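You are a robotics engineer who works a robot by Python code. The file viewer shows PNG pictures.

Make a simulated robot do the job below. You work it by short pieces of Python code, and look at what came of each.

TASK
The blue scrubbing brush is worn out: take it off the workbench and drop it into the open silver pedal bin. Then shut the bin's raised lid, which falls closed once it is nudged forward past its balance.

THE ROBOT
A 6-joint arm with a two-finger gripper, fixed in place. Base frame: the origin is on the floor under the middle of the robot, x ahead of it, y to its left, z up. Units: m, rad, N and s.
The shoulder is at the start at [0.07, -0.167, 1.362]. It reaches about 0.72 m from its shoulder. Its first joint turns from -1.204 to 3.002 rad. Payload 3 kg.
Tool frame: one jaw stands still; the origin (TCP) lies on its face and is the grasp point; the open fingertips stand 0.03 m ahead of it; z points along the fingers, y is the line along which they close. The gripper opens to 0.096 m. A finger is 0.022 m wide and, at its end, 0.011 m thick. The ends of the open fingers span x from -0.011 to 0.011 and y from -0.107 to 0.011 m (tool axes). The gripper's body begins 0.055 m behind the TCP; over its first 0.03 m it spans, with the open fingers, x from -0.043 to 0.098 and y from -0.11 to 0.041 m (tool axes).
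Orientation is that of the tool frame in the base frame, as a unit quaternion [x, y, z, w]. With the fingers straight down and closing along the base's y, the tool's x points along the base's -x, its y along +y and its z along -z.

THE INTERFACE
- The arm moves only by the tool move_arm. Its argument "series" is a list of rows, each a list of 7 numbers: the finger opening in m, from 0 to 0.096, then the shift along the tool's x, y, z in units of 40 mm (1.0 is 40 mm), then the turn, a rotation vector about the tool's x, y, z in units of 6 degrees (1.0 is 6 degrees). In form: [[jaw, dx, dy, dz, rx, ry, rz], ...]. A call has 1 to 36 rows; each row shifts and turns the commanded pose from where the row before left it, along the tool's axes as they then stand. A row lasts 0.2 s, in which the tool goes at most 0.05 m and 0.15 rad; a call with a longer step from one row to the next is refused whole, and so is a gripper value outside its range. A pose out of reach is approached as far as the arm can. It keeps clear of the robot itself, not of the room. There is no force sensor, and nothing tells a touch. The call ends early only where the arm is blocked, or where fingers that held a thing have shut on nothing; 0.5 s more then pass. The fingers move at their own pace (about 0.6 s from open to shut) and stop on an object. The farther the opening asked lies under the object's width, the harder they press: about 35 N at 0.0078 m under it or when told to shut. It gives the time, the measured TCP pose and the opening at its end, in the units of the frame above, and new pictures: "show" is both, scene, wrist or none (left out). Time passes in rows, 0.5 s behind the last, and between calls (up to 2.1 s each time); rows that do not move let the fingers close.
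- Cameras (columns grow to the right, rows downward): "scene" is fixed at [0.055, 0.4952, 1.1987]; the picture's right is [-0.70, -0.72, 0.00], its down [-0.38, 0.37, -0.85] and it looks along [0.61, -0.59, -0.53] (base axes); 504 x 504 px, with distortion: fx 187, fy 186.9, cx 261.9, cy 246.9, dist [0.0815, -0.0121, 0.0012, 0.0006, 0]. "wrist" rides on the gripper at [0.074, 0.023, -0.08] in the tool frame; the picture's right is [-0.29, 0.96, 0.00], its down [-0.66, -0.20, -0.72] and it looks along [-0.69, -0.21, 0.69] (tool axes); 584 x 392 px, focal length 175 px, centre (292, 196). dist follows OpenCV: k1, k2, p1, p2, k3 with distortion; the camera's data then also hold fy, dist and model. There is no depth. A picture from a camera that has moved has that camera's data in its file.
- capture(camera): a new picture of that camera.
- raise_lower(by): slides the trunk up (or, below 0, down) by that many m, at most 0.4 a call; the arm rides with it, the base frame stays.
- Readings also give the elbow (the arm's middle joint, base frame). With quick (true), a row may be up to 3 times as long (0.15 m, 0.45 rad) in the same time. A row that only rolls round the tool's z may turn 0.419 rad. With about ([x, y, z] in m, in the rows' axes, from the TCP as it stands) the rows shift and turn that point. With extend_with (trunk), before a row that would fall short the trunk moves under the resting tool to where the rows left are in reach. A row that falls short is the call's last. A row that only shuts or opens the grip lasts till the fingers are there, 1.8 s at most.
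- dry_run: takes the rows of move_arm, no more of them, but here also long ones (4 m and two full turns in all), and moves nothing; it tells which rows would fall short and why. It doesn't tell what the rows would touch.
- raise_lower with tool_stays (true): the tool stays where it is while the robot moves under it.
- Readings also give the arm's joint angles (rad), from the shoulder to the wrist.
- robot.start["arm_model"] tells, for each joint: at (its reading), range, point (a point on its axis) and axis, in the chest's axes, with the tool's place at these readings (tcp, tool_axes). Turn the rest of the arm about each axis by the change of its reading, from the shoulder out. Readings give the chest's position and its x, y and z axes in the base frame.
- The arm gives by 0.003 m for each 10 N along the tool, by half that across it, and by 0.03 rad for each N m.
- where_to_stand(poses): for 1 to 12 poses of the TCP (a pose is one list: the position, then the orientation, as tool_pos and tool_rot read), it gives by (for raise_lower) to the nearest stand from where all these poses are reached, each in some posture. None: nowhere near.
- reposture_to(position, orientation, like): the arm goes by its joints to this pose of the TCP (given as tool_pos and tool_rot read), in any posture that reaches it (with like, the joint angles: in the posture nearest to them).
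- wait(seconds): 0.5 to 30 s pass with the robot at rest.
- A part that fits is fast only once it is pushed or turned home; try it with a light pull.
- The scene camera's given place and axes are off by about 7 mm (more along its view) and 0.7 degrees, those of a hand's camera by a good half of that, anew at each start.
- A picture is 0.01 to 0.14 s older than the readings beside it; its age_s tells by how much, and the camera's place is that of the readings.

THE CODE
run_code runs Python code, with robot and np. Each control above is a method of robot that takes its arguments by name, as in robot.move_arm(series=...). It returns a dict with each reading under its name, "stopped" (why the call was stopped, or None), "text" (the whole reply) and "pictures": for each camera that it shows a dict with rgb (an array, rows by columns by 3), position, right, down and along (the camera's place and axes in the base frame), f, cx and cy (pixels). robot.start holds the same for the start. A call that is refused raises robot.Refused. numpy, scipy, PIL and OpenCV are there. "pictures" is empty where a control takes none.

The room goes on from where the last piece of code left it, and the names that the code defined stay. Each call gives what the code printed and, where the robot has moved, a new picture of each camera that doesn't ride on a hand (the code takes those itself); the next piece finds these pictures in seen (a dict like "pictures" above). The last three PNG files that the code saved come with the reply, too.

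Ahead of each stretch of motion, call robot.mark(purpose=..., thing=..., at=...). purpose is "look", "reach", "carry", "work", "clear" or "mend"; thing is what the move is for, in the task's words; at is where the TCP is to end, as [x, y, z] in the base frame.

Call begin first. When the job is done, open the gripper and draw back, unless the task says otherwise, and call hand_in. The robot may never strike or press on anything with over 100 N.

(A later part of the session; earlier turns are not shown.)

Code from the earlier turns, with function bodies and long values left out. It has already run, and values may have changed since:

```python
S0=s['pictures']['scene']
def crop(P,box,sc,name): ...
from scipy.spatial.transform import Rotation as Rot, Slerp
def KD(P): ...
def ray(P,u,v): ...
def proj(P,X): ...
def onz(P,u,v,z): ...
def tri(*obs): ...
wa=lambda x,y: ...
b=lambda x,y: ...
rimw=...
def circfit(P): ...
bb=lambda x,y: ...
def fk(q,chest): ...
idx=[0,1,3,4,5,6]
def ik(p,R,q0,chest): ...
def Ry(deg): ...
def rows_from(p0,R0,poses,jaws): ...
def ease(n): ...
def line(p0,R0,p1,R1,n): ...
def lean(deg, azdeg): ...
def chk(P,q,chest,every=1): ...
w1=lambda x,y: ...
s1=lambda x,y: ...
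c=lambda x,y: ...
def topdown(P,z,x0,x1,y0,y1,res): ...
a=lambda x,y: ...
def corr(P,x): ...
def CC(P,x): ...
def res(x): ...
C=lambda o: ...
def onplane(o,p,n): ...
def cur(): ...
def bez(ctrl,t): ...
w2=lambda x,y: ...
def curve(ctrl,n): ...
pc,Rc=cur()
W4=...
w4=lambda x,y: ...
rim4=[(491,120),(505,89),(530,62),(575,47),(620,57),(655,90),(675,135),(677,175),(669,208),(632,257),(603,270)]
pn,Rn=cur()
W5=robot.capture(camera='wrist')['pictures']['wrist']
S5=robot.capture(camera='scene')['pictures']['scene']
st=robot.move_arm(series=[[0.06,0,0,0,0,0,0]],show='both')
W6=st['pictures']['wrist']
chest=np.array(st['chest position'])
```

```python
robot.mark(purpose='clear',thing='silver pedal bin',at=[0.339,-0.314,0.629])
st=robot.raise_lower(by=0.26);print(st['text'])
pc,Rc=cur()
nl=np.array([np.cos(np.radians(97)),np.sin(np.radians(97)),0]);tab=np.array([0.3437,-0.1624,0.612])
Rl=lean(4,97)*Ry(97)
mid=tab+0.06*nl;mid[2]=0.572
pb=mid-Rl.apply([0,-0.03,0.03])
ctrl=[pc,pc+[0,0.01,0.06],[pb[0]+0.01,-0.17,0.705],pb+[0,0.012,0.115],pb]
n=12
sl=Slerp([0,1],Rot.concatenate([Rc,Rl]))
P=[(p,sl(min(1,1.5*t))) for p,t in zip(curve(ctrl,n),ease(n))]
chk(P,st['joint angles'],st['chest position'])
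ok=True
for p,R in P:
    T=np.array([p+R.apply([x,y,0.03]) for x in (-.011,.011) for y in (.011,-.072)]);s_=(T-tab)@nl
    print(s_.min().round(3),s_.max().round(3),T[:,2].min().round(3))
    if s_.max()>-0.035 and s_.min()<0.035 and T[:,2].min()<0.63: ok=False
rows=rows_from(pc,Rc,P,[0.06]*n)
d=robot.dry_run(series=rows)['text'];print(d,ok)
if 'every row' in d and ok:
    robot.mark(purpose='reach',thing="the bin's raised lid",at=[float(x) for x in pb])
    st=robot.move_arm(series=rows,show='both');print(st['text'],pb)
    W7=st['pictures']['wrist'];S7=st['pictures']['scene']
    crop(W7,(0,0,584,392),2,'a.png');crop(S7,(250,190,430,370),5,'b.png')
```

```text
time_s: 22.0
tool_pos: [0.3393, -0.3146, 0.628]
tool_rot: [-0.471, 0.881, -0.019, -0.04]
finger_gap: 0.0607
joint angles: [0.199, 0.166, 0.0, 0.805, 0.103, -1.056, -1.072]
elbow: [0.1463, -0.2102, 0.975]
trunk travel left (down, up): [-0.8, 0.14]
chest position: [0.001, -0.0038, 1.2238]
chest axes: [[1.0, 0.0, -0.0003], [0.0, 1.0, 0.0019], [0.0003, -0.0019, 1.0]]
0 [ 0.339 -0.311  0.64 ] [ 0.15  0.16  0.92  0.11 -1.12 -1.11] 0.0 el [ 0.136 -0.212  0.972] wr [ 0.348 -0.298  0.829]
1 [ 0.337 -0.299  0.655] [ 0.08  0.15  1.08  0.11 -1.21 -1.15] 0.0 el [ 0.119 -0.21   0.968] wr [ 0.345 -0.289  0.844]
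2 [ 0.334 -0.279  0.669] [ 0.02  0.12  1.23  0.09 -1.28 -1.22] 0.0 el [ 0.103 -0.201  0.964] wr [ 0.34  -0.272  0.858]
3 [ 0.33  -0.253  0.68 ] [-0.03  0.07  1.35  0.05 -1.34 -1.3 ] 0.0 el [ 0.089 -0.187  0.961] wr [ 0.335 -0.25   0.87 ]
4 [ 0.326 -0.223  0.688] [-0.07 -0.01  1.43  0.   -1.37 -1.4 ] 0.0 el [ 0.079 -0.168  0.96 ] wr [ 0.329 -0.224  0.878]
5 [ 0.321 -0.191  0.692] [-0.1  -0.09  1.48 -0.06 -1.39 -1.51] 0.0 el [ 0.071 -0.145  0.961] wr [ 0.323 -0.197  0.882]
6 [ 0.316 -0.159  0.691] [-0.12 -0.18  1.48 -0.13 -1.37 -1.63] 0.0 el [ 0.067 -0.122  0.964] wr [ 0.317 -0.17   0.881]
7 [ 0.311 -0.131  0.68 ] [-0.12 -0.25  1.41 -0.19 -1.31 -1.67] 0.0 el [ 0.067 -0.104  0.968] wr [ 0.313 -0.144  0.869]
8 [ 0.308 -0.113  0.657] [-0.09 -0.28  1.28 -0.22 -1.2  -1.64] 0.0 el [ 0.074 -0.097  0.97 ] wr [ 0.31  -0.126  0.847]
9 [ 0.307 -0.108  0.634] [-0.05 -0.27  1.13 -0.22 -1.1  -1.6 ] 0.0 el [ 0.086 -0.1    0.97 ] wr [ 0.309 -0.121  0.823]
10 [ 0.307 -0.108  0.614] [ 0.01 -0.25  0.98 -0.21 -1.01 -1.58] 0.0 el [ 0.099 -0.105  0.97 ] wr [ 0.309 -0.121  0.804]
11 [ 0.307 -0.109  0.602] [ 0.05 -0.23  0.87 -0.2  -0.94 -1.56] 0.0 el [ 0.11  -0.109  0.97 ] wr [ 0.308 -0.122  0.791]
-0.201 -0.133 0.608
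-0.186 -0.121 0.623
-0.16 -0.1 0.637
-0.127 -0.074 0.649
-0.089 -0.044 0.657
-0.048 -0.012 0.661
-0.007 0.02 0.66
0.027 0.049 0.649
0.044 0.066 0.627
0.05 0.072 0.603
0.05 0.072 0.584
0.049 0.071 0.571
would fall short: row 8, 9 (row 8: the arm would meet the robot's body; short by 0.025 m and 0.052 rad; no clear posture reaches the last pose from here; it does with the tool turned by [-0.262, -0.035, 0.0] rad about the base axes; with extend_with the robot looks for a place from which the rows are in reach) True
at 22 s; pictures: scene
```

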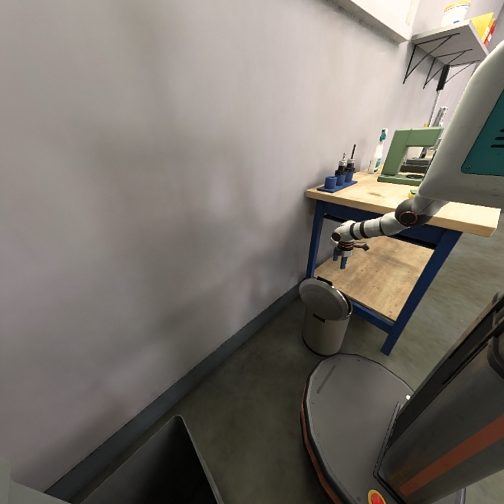

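```python
Rl=lean(15,97)*Ry(97)
mid=tab+0.055*nl+[0.005,0,0];mid[2]=0.572
pb=mid-Rl.apply([0,-0.03,0.03])
ctrl=[pc,pc+[0,0.01,0.06],[pb[0]+0.01,-0.18,0.70],pb+[0,0.008,0.11],pb]
sl=Slerp([0,1],Rot.concatenate([Rc,Rl]))
P=[(p,sl(min(1,1.35*t))) for p,t in zip(curve(ctrl,n),ease(n))]
chk(P,st['joint angles'],st['chest position'])
ok=True
for p,R in P:
    T=np.array([p+R.apply([x,y,0.03]) for x in (-.011,.011) for y in (.011,-.072)]);s_=(T-tab)@nl
    print(s_.min().round(3),s_.max().round(3),T[:,2].min().round(3))
    if s_.max()>-0.035 and s_.min()<0.03 and T[:,2].min()<0.63: ok=False
rows=rows_from(pc,Rc,P,[0.06]*n)
d=robot.dry_run(series=rows)['text'];print(d,ok)
if 'every row' in d and ok:
    robot.mark(purpose='reach',thing="the bin's raised lid",at=[float(x) for x in pb])
    st=robot.move_arm(series=rows,show='both');print(st['text'],pb)
    W7=st['pictures']['wrist'];S7=st['pictures']['scene']
    crop(W7,(0,0,584,392),2,'a.png');crop(S7,(250,190,430,370),5,'b.png')
```

```text
0 [ 0.339 -0.311  0.639] [ 0.15  0.17  0.91  0.13 -1.12 -1.11] 0.0 el [ 0.137 -0.214  0.973] wr [ 0.348 -0.301  0.829]
1 [ 0.338 -0.3    0.654] [ 0.09  0.17  1.07  0.15 -1.2  -1.16] 0.0 el [ 0.12  -0.213  0.969] wr [ 0.345 -0.295  0.844]
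2 [ 0.336 -0.282  0.667] [ 0.03  0.15  1.22  0.17 -1.28 -1.22] 0.0 el [ 0.105 -0.209  0.966] wr [ 0.341 -0.283  0.857]
3 [ 0.333 -0.257  0.678] [-0.02  0.12  1.33  0.18 -1.34 -1.3 ] 0.0 el [ 0.092 -0.2    0.963] wr [ 0.336 -0.267  0.868]
4 [ 0.329 -0.228  0.686] [-0.05  0.07  1.42  0.17 -1.38 -1.39] 0.0 el [ 0.083 -0.187  0.961] wr [ 0.331 -0.248  0.875]
5 [ 0.325 -0.198  0.689] [-0.08  0.    1.46  0.16 -1.4  -1.49] 0.0 el [ 0.077 -0.17   0.96 ] wr [ 0.327 -0.227  0.877]
6 [ 0.321 -0.168  0.687] [-0.09 -0.06  1.47  0.14 -1.4  -1.6 ] 0.0 el [ 0.075 -0.153  0.961] wr [ 0.324 -0.206  0.873]
7 [ 0.317 -0.141  0.675] [-0.08 -0.11  1.4   0.14 -1.36 -1.71] 0.0 el [ 0.078 -0.14   0.962] wr [ 0.322 -0.188  0.859]
8 [ 0.315 -0.125  0.653] [-0.05 -0.14  1.28  0.13 -1.27 -1.74] 0.0 el [ 0.086 -0.133  0.963] wr [ 0.321 -0.174  0.837]
9 [ 0.314 -0.119  0.631] [ 0.   -0.14  1.13  0.13 -1.16 -1.74] 0.0 el [ 0.098 -0.132  0.964] wr [ 0.32  -0.168  0.815]
10 [ 0.313 -0.119  0.613] [ 0.06 -0.13  0.98  0.15 -1.07 -1.76] 0.0 el [ 0.112 -0.135  0.966] wr [ 0.319 -0.167  0.796]
11 [ 0.313 -0.119  0.601] [ 0.1  -0.13  0.87  0.16 -1.01 -1.77] 0.0 el [ 0.123 -0.137  0.968] wr [ 0.319 -0.168  0.785]
-0.202 -0.133 0.608
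-0.187 -0.121 0.622
-0.163 -0.102 0.635
-0.131 -0.076 0.645
-0.095 -0.047 0.652
-0.056 -0.015 0.656
-0.016 0.016 0.654
0.02 0.043 0.643
0.038 0.059 0.622
0.043 0.065 0.599
0.044 0.066 0.581
0.044 0.065 0.569
every row is in reach True
time_s: 24.8
tool_pos: [0.3136, -0.1175, 0.6014]
tool_rot: [0.741, -0.658, -0.099, -0.089]
finger_gap: 0.0607
joint angles: [0.096, -0.122, 0.0, 0.881, 0.166, -1.011, -1.766]
elbow: [0.1224, -0.1331, 0.9663]
joints allow a turn about the tool's z of: [4.712, -1.222]
trunk travel left (down, up): [-0.8, 0.14]
chest position: [-0.0001, -0.0009, 1.2218]
chest axes: [[1.0, 0.0, -0.0004], [0.0, 1.0, 0.0012], [0.0004, -0.0012, 1.0]] [ 0.3132 -0.1192  0.601 ]
at 25 s; pictures: scene, a.png, b.png
```

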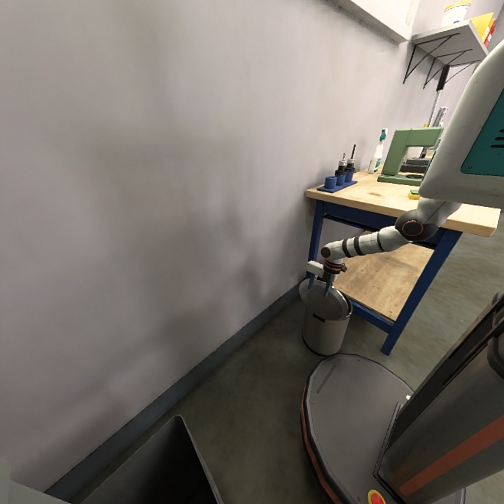

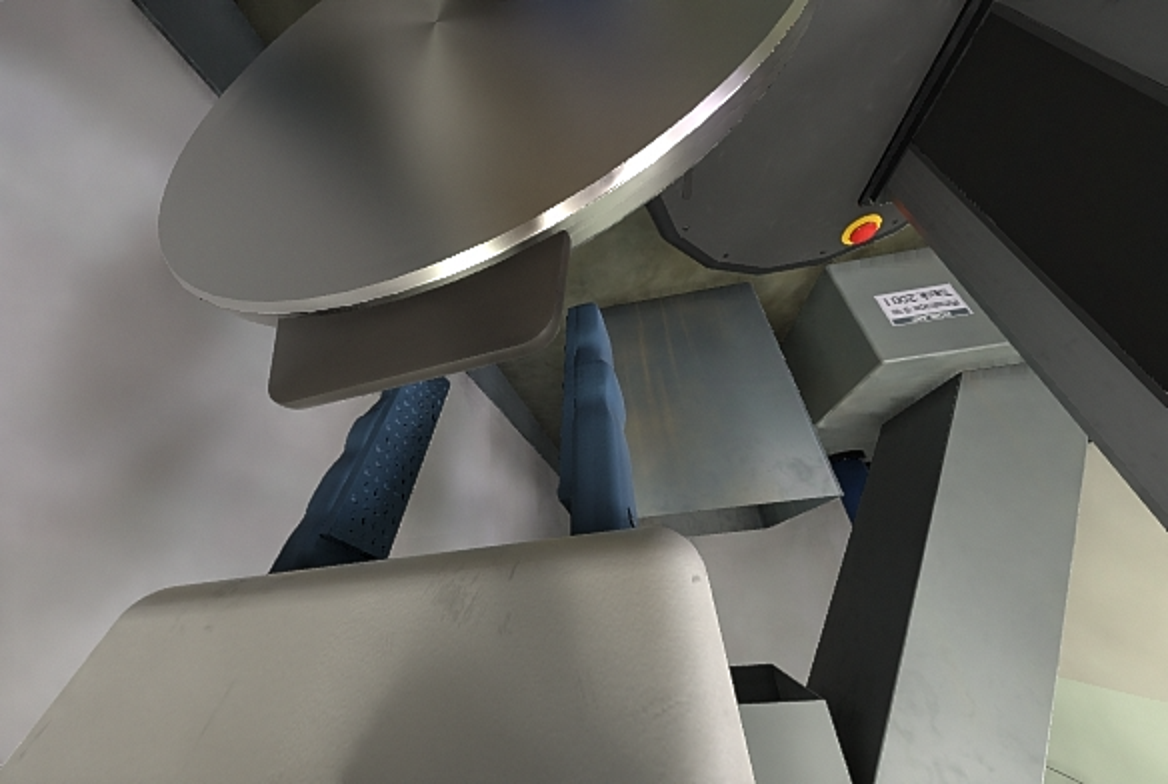

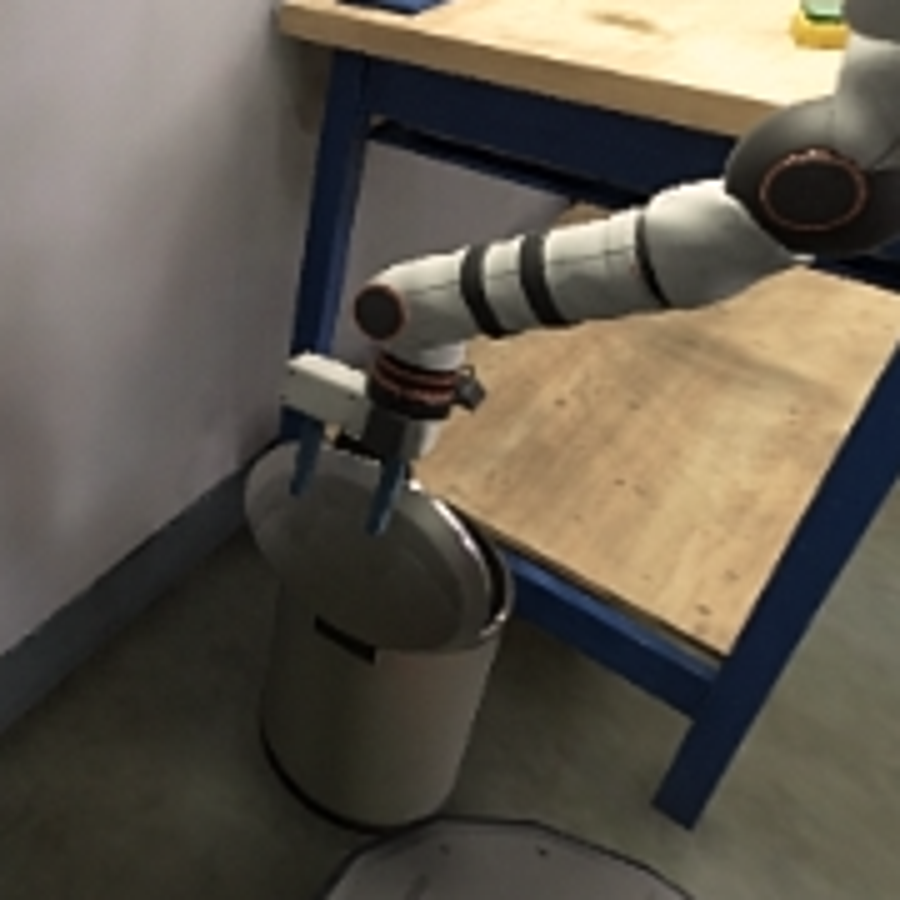

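```python
pc,Rc=cur()
pe=pc-0.12*nl+[0,0,-0.004]
P=line(pc,Rc,pe,Rc,8)
rows=rows_from(pc,Rc,P,[0.06]*8)
d=robot.dry_run(series=rows)['text'];print(d)
if 'every row' in d:
    robot.mark(purpose='work',thing="the bin's raised lid",at=[float(x) for x in pe])
    st=robot.move_arm(series=rows,show='both');print(st['text'],pe)
    W8=st['pictures']['wrist'];S8=st['pictures']['scene']
    crop(W8,(0,0,584,392),2,'a.png');crop(S8,(250,190,430,370),5,'b.png')
```

```text
every row is in reach
time_s: 26.7
tool_pos: [0.3298, -0.2378, 0.5983]
tool_rot: [0.741, -0.658, -0.098, -0.089]
finger_gap: 0.0607
joint angles: [0.286, 0.134, 0.0, 0.597, 0.475, -0.979, -2.016]
elbow: [0.1706, -0.2012, 0.9799]
joints allow a turn about the tool's z of: [4.887, -0.873]
trunk travel left (down, up): [-0.8, 0.14]
chest position: [0.001, -0.0027, 1.2223]
chest axes: [[1.0, 0.0, -0.0004], [0.0, 1.0, 0.0017], [0.0004, -0.0017, 1.0]] [ 0.3282 -0.2366  0.5974]
at 27 s; pictures: scene, a.png, b.png
```

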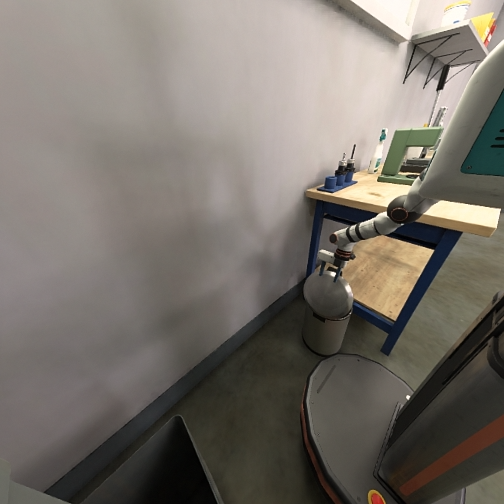

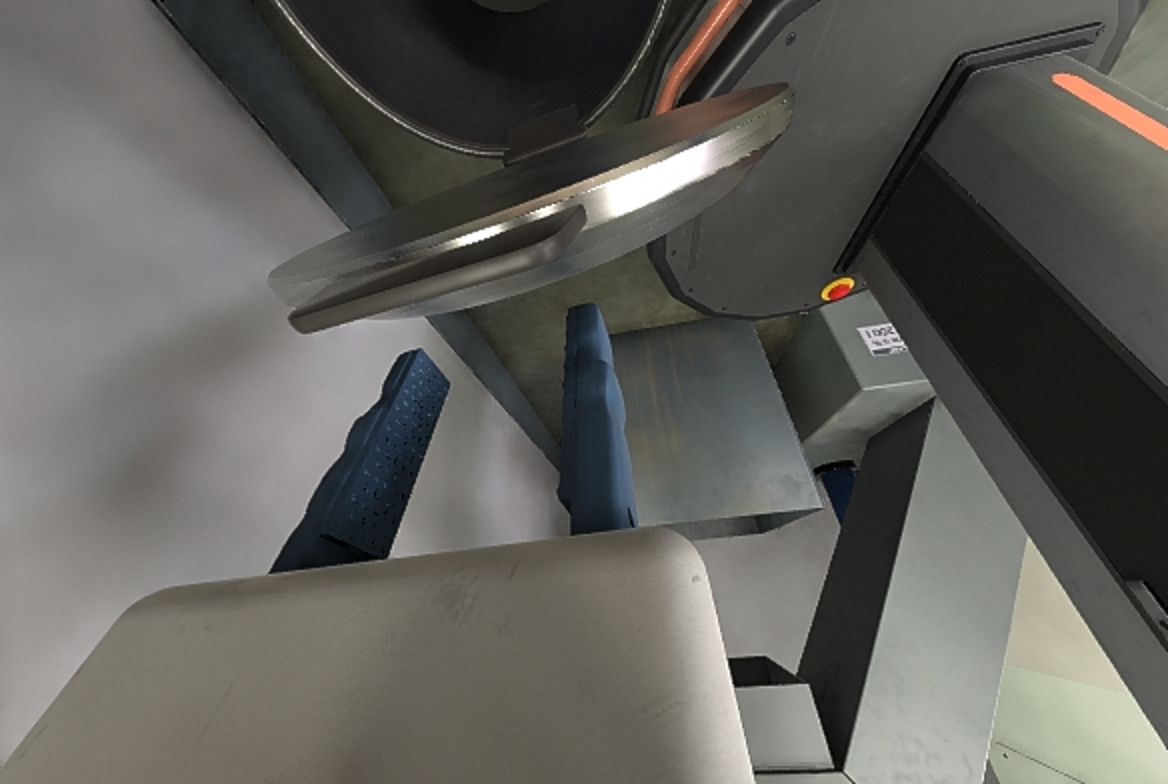

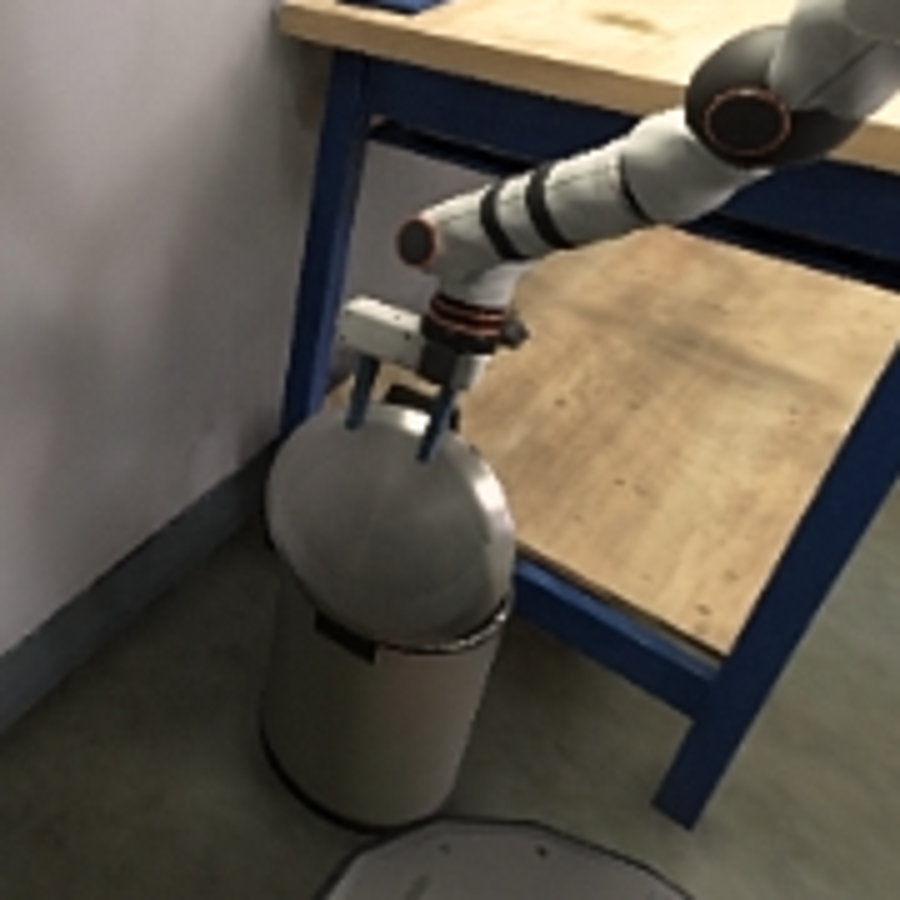

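```python
st=robot.wait(seconds=1.0);print(st['time_s'])
W9=robot.capture(camera='wrist')['pictures']['wrist'];S9=robot.capture(camera='scene')['pictures']['scene']
crop(W9,(0,0,584,392),2,'a.png');crop(S9,(280,255,400,375),8,'b.png')
```

```text
29.0
at 29 s; pictures: scene, a.png, b.png
```

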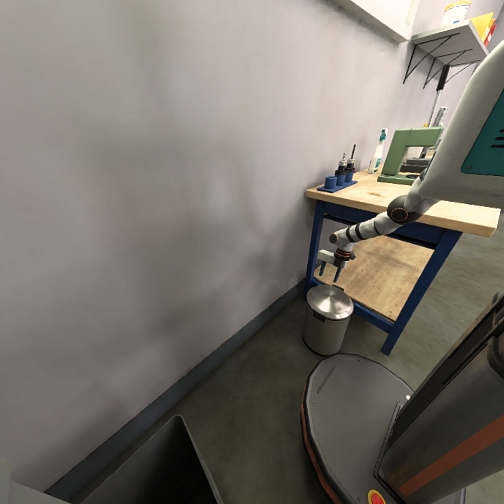

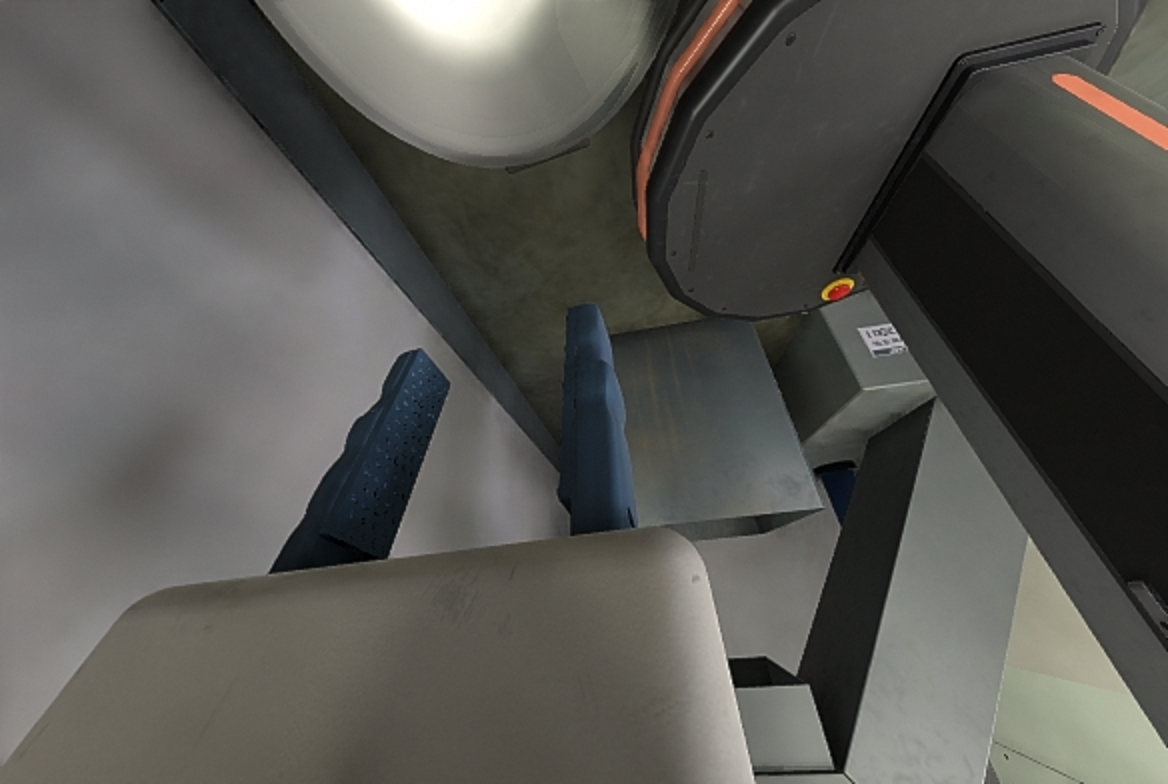

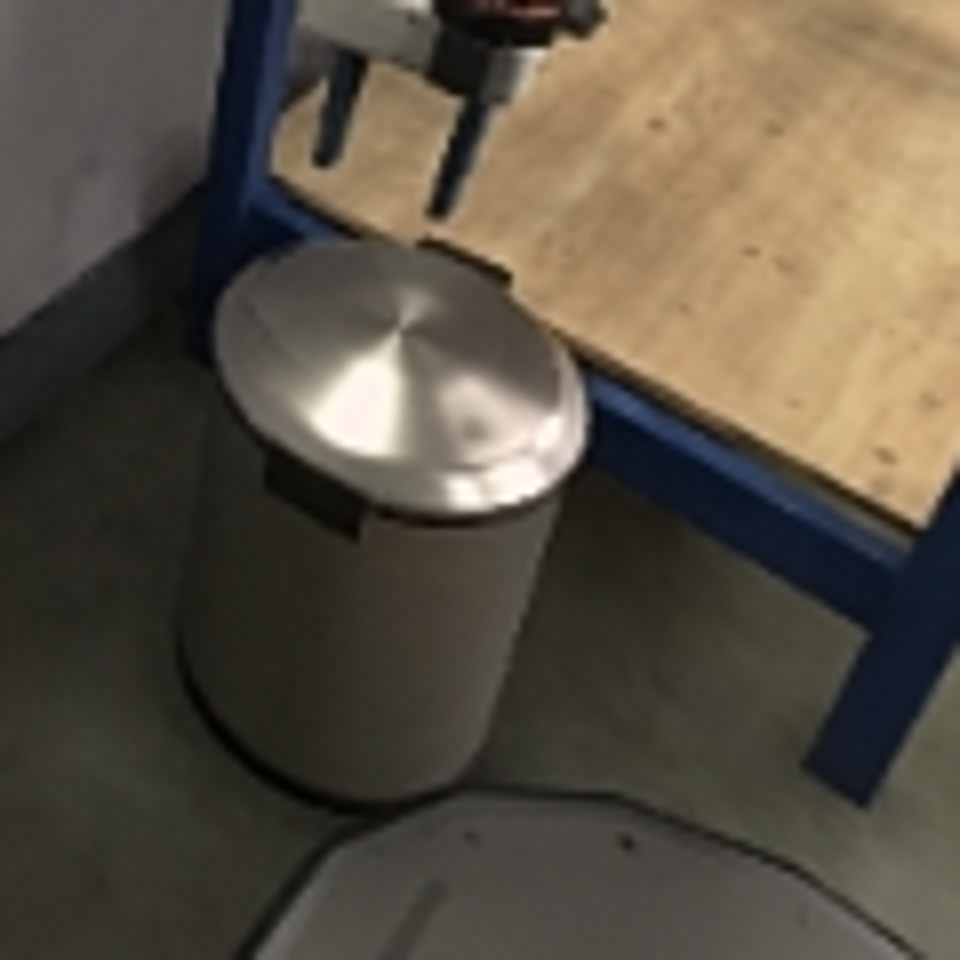

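```python
pc,Rc=cur()
pe=pc+[-0.01,0.01,0.09]
rows=rows_from(pc,Rc,line(pc,Rc,pe,Rc,4),[0.096]*4)
d=robot.dry_run(series=rows)['text'];print(d)
if 'every row' in d:
    robot.mark(purpose='clear',thing='silver pedal bin',at=[float(x) for x in pe])
    st=robot.move_arm(series=rows,show='both');print(st['text'])
    S10=st['pictures']['scene']
    print('tab if shut',[onz(*C(b(*p)),0.35) for p in [(422,241),(512,273)]],'expected mid',np.array([0.348,-0.187,0.35])-0.263*nl)
    crop(np.hstack([S0['rgb'][265:365,285:375],S9['rgb'][265:365,285:375],S10['rgb'][265:365,285:375]]),(0,0,270,100),5,'a.png')
    crop(np.vstack([S0['rgb'][120:210,300:460],S10['rgb'][120:210,300:460]]),(0,0,160,180),5,'b.png')
```

```text
every row is in reach
time_s: 30.2
tool_pos: [0.3186, -0.2278, 0.6893]
tool_rot: [0.743, -0.656, -0.097, -0.089]
finger_gap: 0.096
joint angles: [-0.08, 0.168, 0.0, 1.461, 0.433, -1.419, -1.759]
elbow: [0.0757, -0.2163, 0.9616]
joints allow a turn about the tool's z of: [4.712, -1.222]
trunk travel left (down, up): [-0.8, 0.14]
chest position: [0.0005, -0.0026, 1.2223]
chest axes: [[1.0, 0.0, 0.0], [0.0, 1.0, 0.0017], [0.0, -0.0017, 1.0]]
tab if shut [array([ 0.4072, -0.4431,  0.35  ]), array([ 0.3429, -0.4599,  0.35  ])] expected mid [ 0.3801 -0.448   0.35  ]
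at 30 s; pictures: scene, a.png, b.png
```

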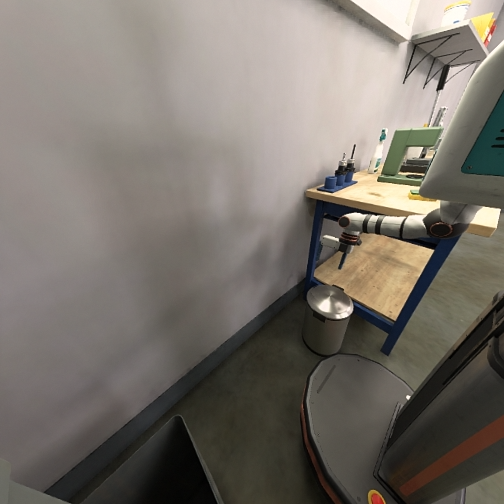

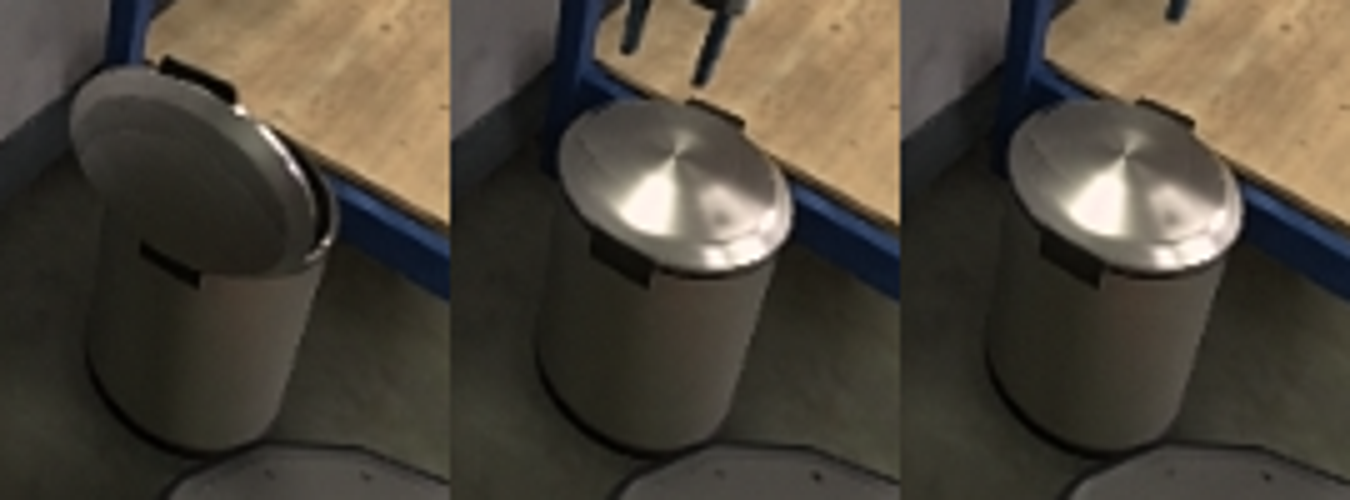

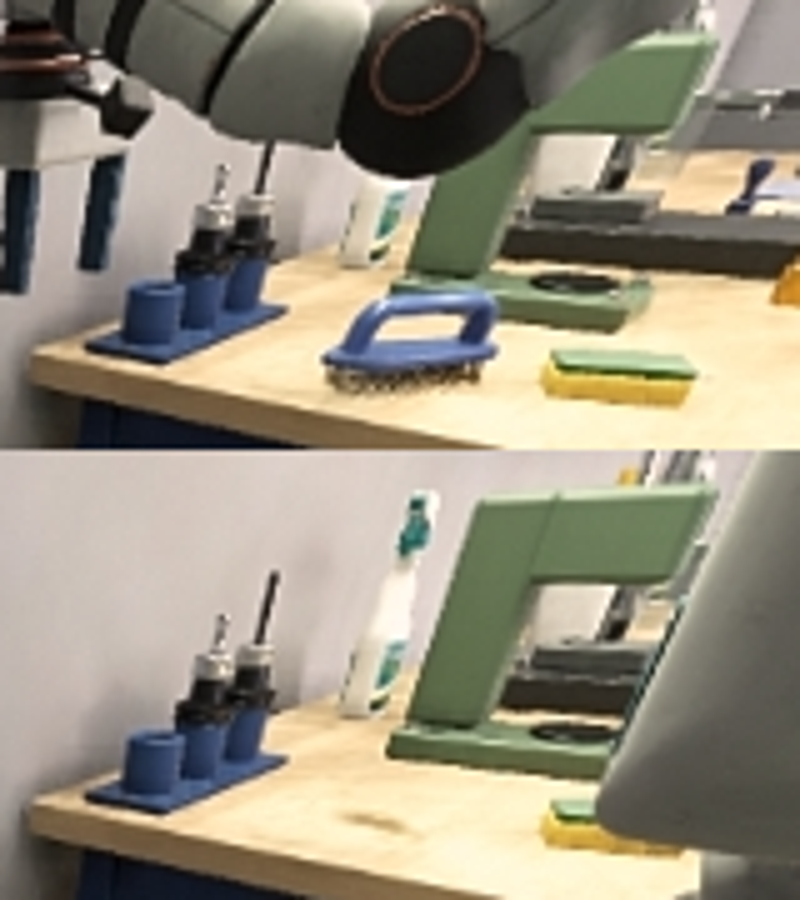

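Request:
hand_in()

```text
Handed in.
```

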